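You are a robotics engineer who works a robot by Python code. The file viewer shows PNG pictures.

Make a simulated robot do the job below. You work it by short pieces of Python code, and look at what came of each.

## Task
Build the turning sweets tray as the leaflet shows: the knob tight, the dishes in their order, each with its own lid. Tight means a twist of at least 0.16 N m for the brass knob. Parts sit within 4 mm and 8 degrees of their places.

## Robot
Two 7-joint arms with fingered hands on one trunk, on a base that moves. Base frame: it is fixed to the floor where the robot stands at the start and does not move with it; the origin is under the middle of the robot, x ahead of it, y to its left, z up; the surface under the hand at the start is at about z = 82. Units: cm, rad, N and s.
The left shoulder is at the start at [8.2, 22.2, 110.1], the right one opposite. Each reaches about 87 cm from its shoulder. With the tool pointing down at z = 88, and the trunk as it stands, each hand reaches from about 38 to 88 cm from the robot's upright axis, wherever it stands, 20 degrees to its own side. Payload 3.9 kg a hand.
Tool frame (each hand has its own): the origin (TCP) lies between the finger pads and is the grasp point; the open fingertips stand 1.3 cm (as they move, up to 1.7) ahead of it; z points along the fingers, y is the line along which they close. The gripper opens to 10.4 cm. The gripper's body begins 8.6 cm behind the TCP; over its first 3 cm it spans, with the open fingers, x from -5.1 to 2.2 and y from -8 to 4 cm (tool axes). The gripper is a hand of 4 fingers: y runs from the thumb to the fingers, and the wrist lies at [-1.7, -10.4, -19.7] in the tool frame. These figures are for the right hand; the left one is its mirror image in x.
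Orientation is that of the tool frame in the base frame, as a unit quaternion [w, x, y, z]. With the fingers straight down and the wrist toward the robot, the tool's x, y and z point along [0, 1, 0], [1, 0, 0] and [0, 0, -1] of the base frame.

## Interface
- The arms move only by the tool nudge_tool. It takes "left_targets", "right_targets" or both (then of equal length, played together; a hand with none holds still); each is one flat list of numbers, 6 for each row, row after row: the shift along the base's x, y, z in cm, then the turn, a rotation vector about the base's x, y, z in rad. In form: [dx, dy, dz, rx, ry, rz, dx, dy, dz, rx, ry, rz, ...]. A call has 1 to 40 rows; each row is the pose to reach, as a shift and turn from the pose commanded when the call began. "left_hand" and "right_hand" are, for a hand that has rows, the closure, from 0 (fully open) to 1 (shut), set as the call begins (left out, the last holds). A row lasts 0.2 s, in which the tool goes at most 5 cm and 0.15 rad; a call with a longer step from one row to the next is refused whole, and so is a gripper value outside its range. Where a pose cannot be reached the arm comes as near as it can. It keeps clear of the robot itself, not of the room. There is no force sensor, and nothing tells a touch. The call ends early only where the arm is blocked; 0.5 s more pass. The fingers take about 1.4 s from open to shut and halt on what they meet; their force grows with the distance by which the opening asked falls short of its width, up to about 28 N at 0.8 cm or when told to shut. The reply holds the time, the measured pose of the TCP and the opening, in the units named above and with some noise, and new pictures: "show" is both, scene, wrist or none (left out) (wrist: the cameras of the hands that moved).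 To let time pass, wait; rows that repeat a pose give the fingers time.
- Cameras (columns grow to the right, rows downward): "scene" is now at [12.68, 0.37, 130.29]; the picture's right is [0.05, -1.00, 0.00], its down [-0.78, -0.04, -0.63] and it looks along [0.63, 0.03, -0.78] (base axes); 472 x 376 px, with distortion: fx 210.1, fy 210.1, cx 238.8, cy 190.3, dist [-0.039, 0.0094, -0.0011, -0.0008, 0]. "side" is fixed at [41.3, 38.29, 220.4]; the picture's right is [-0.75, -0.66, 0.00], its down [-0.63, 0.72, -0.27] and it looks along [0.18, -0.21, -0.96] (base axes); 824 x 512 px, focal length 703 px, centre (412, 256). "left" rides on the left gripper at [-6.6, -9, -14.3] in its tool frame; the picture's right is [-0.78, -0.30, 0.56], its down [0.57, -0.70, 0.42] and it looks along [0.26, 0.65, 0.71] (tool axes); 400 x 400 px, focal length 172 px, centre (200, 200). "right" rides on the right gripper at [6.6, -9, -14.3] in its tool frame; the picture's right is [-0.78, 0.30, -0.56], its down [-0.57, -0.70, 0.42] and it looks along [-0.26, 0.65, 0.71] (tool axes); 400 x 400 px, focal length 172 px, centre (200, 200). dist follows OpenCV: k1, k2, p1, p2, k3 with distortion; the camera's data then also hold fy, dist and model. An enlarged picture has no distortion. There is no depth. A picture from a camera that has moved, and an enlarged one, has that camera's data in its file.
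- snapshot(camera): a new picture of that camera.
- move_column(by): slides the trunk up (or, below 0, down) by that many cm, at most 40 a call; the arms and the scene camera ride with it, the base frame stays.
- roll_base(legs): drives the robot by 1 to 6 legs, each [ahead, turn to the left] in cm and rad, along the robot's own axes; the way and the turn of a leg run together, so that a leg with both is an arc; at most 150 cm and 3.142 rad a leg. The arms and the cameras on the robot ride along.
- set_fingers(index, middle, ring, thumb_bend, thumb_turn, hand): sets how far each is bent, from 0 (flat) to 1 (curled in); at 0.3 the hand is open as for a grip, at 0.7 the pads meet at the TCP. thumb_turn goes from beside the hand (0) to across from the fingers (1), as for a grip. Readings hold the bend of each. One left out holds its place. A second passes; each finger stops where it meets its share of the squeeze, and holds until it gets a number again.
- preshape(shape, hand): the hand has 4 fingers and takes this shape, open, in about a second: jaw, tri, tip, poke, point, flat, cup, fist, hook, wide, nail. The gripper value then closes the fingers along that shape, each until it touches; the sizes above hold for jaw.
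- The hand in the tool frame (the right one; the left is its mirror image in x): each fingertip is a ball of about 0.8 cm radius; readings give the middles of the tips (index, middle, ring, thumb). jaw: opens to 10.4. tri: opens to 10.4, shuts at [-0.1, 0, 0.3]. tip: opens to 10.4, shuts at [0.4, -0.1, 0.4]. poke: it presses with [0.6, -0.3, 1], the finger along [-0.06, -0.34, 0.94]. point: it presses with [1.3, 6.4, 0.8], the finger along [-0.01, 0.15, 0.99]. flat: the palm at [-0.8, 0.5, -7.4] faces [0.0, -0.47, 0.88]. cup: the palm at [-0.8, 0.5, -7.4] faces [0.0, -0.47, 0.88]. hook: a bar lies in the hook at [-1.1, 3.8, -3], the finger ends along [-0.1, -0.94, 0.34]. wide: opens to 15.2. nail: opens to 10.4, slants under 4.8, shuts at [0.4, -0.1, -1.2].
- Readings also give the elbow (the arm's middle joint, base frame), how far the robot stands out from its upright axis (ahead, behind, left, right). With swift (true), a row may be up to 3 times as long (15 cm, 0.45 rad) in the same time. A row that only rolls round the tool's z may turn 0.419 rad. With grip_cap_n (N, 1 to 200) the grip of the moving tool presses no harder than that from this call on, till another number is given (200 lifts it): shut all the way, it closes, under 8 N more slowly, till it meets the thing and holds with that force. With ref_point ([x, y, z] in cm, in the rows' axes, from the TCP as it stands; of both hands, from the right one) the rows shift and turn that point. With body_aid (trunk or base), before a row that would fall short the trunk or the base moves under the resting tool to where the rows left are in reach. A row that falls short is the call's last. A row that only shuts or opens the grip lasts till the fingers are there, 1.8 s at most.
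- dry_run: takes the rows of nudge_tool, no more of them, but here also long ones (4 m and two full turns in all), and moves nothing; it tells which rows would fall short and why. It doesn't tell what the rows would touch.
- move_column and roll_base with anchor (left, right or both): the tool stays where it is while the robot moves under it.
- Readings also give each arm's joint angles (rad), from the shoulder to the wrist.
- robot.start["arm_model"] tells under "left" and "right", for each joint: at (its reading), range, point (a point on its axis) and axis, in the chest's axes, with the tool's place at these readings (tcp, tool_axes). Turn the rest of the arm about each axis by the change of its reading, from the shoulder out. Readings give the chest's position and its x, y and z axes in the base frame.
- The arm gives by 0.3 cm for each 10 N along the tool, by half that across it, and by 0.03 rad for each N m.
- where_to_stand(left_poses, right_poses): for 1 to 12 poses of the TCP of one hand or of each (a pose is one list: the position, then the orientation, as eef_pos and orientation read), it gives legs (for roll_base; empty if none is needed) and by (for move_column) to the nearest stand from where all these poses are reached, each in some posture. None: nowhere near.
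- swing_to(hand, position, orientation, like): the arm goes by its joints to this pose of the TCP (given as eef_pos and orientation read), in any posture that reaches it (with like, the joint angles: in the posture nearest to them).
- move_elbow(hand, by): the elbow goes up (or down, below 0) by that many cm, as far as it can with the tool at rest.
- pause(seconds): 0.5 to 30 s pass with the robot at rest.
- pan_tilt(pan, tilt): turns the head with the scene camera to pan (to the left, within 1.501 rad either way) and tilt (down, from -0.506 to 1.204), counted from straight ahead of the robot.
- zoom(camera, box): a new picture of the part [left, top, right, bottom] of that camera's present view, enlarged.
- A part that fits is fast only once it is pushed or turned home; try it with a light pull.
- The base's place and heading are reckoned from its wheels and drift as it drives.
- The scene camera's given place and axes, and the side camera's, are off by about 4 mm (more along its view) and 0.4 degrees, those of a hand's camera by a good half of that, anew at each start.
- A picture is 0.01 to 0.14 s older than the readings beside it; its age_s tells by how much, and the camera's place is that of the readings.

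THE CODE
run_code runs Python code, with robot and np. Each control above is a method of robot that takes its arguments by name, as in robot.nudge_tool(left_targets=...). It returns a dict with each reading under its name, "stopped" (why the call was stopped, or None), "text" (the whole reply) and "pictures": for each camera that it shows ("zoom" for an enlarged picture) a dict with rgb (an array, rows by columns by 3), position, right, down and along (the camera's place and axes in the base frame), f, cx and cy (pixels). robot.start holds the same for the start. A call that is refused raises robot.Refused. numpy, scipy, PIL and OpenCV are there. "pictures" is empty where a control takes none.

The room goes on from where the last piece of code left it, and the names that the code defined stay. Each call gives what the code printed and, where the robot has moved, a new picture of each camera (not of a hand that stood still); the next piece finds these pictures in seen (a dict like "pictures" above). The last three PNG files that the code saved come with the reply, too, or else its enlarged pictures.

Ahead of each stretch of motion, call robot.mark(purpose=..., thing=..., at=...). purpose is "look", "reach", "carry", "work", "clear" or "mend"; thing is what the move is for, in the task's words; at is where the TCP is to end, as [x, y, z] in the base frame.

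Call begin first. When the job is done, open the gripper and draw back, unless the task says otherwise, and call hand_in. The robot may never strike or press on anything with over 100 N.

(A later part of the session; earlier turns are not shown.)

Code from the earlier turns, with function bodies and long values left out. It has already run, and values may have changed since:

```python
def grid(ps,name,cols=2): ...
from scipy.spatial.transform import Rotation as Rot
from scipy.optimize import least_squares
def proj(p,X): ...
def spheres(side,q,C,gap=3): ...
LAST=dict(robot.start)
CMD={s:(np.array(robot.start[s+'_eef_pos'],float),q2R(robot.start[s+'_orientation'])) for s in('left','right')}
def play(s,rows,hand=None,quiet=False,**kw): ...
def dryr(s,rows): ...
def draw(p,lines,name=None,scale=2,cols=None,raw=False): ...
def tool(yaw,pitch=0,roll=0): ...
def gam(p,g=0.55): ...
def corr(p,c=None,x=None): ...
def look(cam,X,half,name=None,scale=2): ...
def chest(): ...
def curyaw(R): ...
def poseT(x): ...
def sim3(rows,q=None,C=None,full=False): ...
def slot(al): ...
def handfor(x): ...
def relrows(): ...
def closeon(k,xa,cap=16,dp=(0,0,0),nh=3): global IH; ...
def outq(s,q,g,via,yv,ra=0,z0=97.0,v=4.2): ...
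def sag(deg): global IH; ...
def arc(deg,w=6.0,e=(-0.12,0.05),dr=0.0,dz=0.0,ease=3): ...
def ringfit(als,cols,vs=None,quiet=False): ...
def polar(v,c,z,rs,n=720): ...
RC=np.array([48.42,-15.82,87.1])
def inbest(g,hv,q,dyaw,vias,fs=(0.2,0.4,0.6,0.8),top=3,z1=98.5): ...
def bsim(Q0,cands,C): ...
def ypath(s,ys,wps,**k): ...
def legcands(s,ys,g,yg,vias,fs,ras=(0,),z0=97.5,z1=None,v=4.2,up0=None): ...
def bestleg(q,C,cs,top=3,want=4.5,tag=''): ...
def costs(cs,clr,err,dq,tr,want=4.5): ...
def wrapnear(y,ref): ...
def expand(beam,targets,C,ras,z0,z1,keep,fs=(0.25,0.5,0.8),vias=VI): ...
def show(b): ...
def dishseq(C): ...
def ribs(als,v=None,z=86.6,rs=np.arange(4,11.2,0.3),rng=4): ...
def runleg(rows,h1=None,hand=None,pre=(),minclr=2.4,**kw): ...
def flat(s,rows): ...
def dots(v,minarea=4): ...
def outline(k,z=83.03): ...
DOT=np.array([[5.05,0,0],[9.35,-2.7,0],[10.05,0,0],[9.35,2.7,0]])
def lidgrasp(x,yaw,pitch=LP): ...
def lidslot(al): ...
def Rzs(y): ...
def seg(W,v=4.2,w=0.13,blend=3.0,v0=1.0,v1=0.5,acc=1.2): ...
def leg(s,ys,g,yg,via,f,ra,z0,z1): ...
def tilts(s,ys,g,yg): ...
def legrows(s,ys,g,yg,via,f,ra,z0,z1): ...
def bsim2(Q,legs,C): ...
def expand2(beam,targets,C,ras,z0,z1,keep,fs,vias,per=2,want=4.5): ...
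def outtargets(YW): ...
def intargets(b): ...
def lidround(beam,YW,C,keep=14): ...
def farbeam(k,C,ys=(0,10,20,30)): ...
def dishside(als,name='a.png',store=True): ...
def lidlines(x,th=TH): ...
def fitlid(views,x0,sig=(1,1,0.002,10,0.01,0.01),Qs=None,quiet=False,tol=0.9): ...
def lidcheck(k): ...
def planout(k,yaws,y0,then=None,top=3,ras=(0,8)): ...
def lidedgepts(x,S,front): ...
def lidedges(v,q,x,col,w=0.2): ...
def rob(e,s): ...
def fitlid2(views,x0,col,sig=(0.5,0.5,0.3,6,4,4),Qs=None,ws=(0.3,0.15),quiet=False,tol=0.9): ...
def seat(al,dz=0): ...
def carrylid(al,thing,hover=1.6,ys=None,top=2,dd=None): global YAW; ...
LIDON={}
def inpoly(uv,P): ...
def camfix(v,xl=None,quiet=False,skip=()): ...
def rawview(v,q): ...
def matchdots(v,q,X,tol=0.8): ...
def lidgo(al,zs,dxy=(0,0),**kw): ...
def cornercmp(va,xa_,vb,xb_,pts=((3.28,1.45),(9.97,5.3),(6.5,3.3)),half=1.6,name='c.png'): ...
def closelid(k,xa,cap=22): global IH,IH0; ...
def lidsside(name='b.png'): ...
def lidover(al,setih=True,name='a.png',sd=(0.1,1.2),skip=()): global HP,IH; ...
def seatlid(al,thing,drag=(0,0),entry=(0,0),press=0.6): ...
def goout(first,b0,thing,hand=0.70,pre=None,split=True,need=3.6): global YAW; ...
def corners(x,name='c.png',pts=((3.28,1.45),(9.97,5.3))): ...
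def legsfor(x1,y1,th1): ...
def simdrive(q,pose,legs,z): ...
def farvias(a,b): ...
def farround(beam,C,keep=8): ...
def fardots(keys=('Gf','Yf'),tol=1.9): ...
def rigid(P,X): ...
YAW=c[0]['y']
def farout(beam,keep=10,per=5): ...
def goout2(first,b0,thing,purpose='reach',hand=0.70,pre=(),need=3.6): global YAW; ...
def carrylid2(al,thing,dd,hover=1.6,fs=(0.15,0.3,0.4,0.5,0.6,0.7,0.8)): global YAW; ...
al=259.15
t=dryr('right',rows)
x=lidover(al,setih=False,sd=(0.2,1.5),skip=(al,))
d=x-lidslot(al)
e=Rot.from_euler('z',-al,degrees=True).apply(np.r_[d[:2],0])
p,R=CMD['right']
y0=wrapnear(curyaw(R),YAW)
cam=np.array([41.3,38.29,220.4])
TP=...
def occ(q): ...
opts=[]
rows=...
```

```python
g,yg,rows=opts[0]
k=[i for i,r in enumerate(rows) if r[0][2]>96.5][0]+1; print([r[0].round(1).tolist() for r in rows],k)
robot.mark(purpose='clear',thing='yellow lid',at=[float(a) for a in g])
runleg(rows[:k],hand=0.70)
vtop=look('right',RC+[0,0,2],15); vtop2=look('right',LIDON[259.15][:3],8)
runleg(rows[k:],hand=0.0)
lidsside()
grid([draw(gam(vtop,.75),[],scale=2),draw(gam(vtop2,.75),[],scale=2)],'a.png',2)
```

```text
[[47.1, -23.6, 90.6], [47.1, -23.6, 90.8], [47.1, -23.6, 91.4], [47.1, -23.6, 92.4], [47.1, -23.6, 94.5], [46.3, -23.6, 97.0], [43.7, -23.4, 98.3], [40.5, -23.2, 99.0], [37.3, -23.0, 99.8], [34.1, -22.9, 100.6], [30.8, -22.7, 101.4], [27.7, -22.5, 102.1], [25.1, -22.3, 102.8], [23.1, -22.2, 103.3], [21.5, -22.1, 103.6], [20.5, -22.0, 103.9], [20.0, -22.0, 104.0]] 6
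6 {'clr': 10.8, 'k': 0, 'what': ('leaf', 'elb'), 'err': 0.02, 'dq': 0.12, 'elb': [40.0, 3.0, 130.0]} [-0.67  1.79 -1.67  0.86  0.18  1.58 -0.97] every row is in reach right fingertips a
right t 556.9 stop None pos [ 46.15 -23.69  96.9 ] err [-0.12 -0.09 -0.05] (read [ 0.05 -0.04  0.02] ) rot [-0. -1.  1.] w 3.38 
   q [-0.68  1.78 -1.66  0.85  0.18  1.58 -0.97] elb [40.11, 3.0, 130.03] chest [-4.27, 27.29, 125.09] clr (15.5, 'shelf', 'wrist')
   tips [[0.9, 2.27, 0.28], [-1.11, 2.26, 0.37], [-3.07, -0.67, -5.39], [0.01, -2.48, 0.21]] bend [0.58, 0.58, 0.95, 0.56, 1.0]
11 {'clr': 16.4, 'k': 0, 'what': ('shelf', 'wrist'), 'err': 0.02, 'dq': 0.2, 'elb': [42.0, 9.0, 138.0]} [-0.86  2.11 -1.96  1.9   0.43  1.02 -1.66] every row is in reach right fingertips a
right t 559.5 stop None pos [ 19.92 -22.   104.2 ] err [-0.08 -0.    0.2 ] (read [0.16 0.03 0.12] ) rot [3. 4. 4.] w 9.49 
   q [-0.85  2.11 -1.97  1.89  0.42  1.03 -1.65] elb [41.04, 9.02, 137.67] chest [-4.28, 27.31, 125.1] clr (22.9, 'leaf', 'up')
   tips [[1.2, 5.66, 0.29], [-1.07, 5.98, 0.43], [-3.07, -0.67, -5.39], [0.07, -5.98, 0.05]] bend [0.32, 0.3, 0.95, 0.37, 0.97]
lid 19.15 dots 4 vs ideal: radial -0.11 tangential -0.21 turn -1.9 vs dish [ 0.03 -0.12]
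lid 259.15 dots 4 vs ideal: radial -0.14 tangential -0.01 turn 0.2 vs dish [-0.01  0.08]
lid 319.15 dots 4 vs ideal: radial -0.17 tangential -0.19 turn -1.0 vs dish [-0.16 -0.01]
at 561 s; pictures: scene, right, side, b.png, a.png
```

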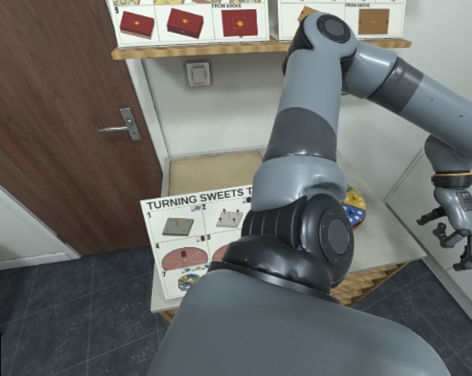

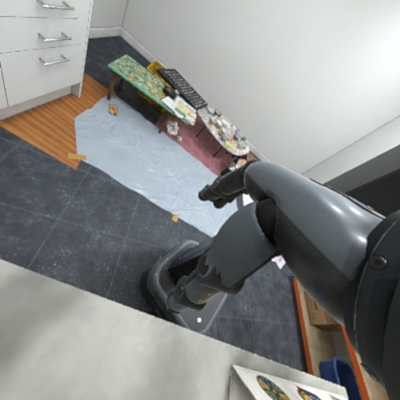

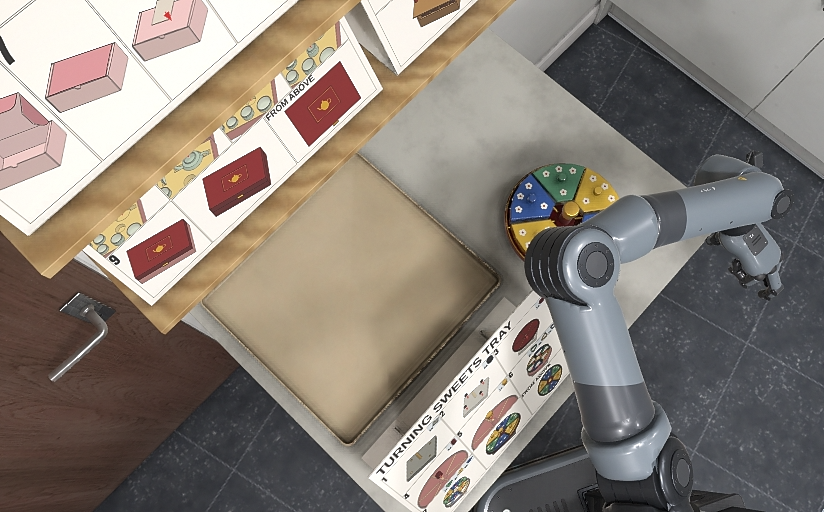

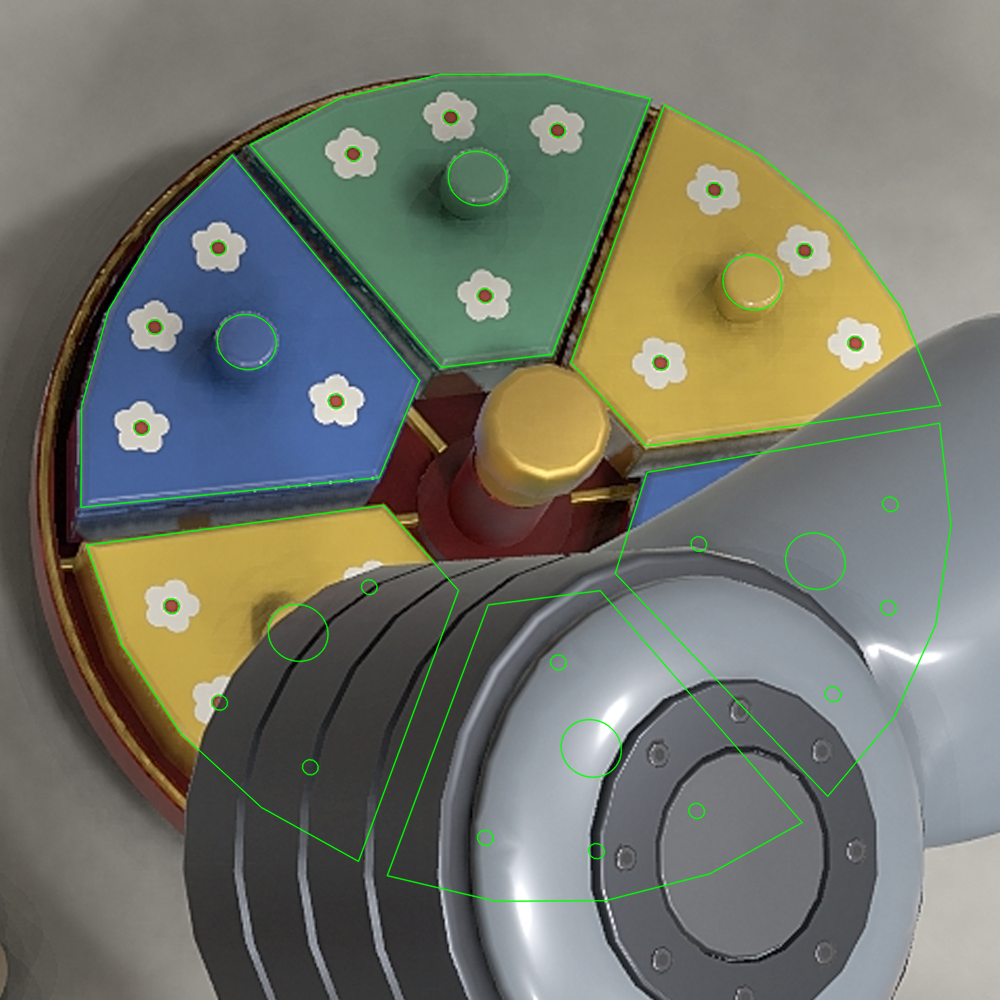

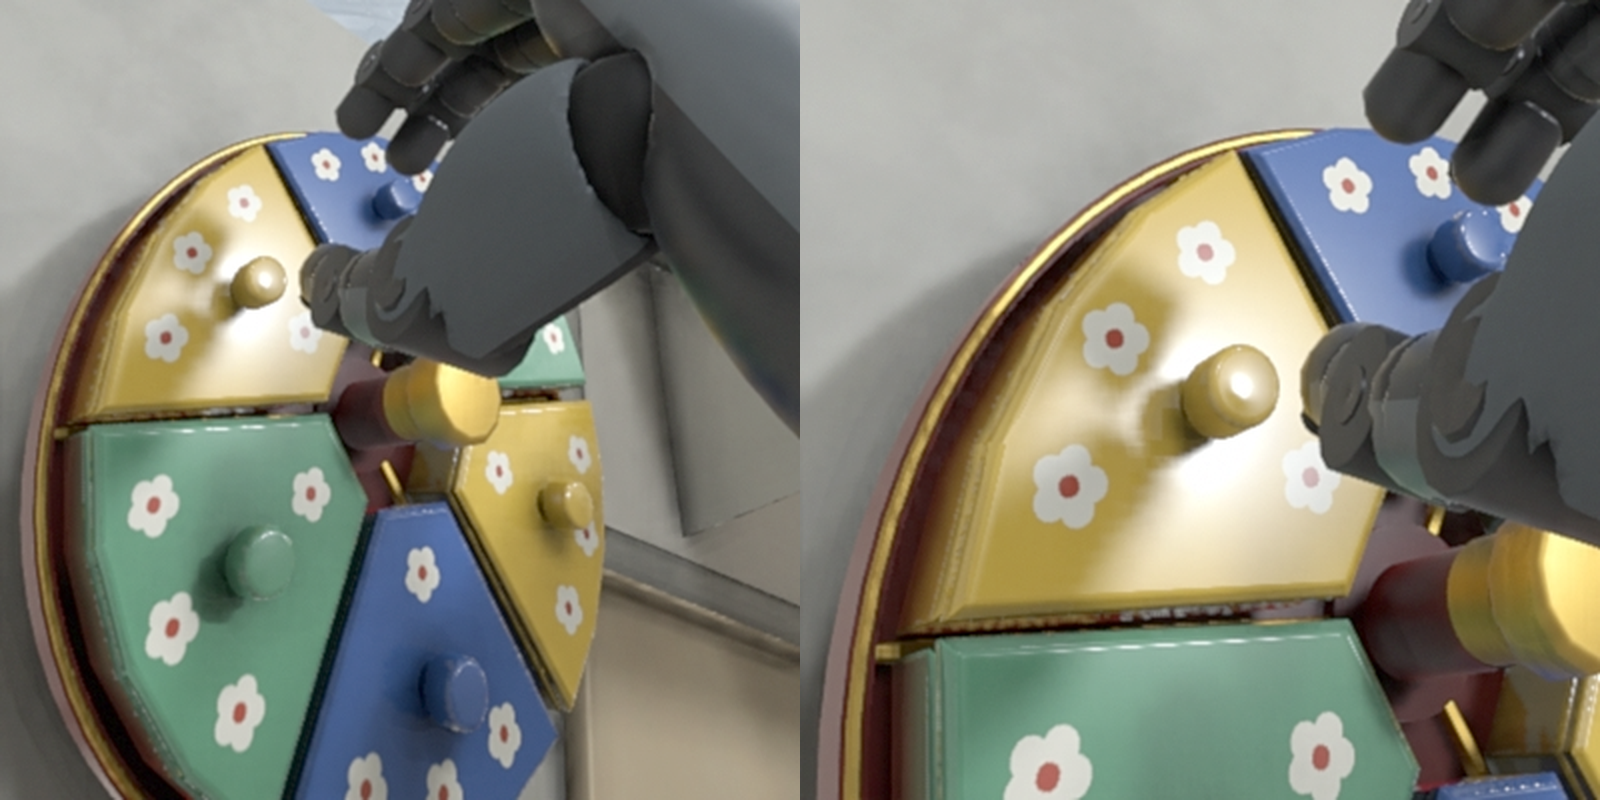

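```python
qw,_,_=camfix(vtop)
vs=look('side',RC,14); qs_=corr(vs)
for al in LIDON:
    Xd=poseT(LIDON[al])[0](DOT); I,U,sc=matchdots(vtop,qw,Xd,0.7); out=[]
    for j,u in zip(I,U):
        # height of the dot along the overhead camera's ray that best meets the hand camera's ray
        d=Xd[j]-qs_['position']; f=lambda t:(proj(qw,(Xd[j]+d/abs(d[2])*-t[0])[None])[0]-u)
        out.append((int(j),round(float(least_squares(f,[0.]).x[0]),2)))
    print(al,'dot heights over the seat',out)
v1=robot.zoom(camera='side',box=[360,270,620,512])['pictures']['zoom']; v2=robot.zoom(camera='scene',box=[130,175,260,305])['pictures']['zoom']
from PIL import Image
a=Image.fromarray(v1['rgb']).resize((900,840),Image.LANCZOS); b=Image.fromarray(v2['rgb']).resize((840,840),Image.LANCZOS); W=Image.new('RGB',(1740,840)); W.paste(a,(0,0)); W.paste(b,(900,0)); W.save('a.png')
print(LAST['left_width'],LAST['left_eef_pos'],LAST['right_width'])
```

```text
camfix edges 0 med 0.000 dots 9 rms 0.010 shift [ 0.   -0.04 -0.13] vs cmd [26.15 -1.73 -7.22]
19.15 dot heights over the seat [(0, 0.0), (1, -0.01), (2, -0.01), (3, 0.01)]
79.15 dot heights over the seat []
139.15 dot heights over the seat []
199.15 dot heights over the seat []
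319.15 dot heights over the seat [(1, -0.01), (2, -0.01), (3, 0.0)]
259.15 dot heights over the seat [(2, 0.01), (3, 0.01)]
3.58 [8.43, 72.88, 99.2] 9.49
at 563 s; pictures: a.png
```

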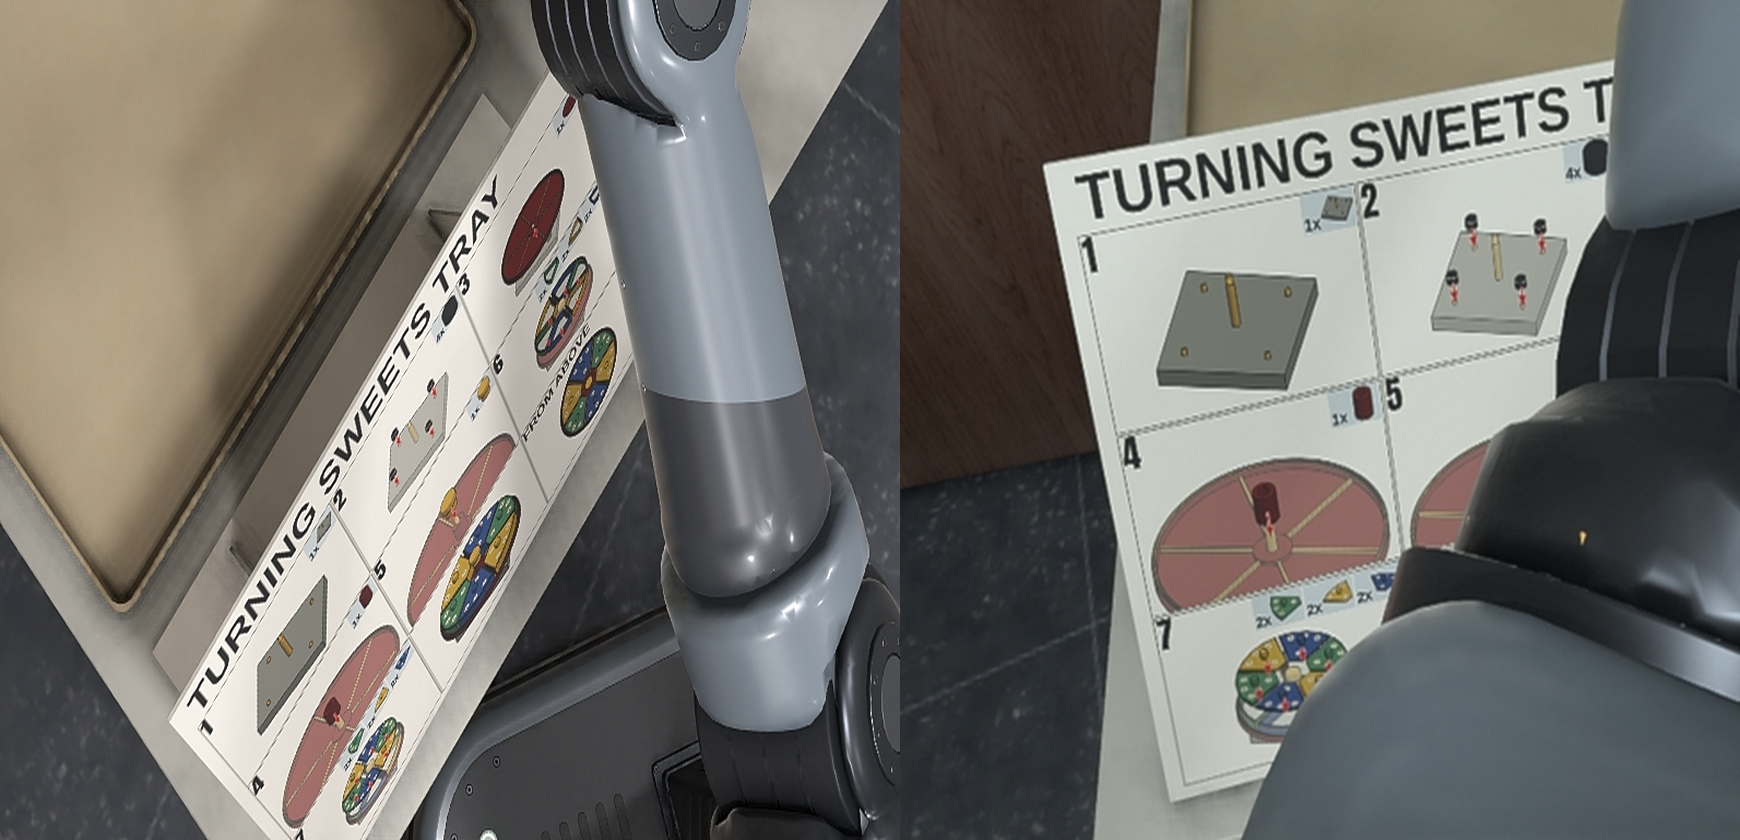

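Request:
hand_in()

```text
Handed in.
```

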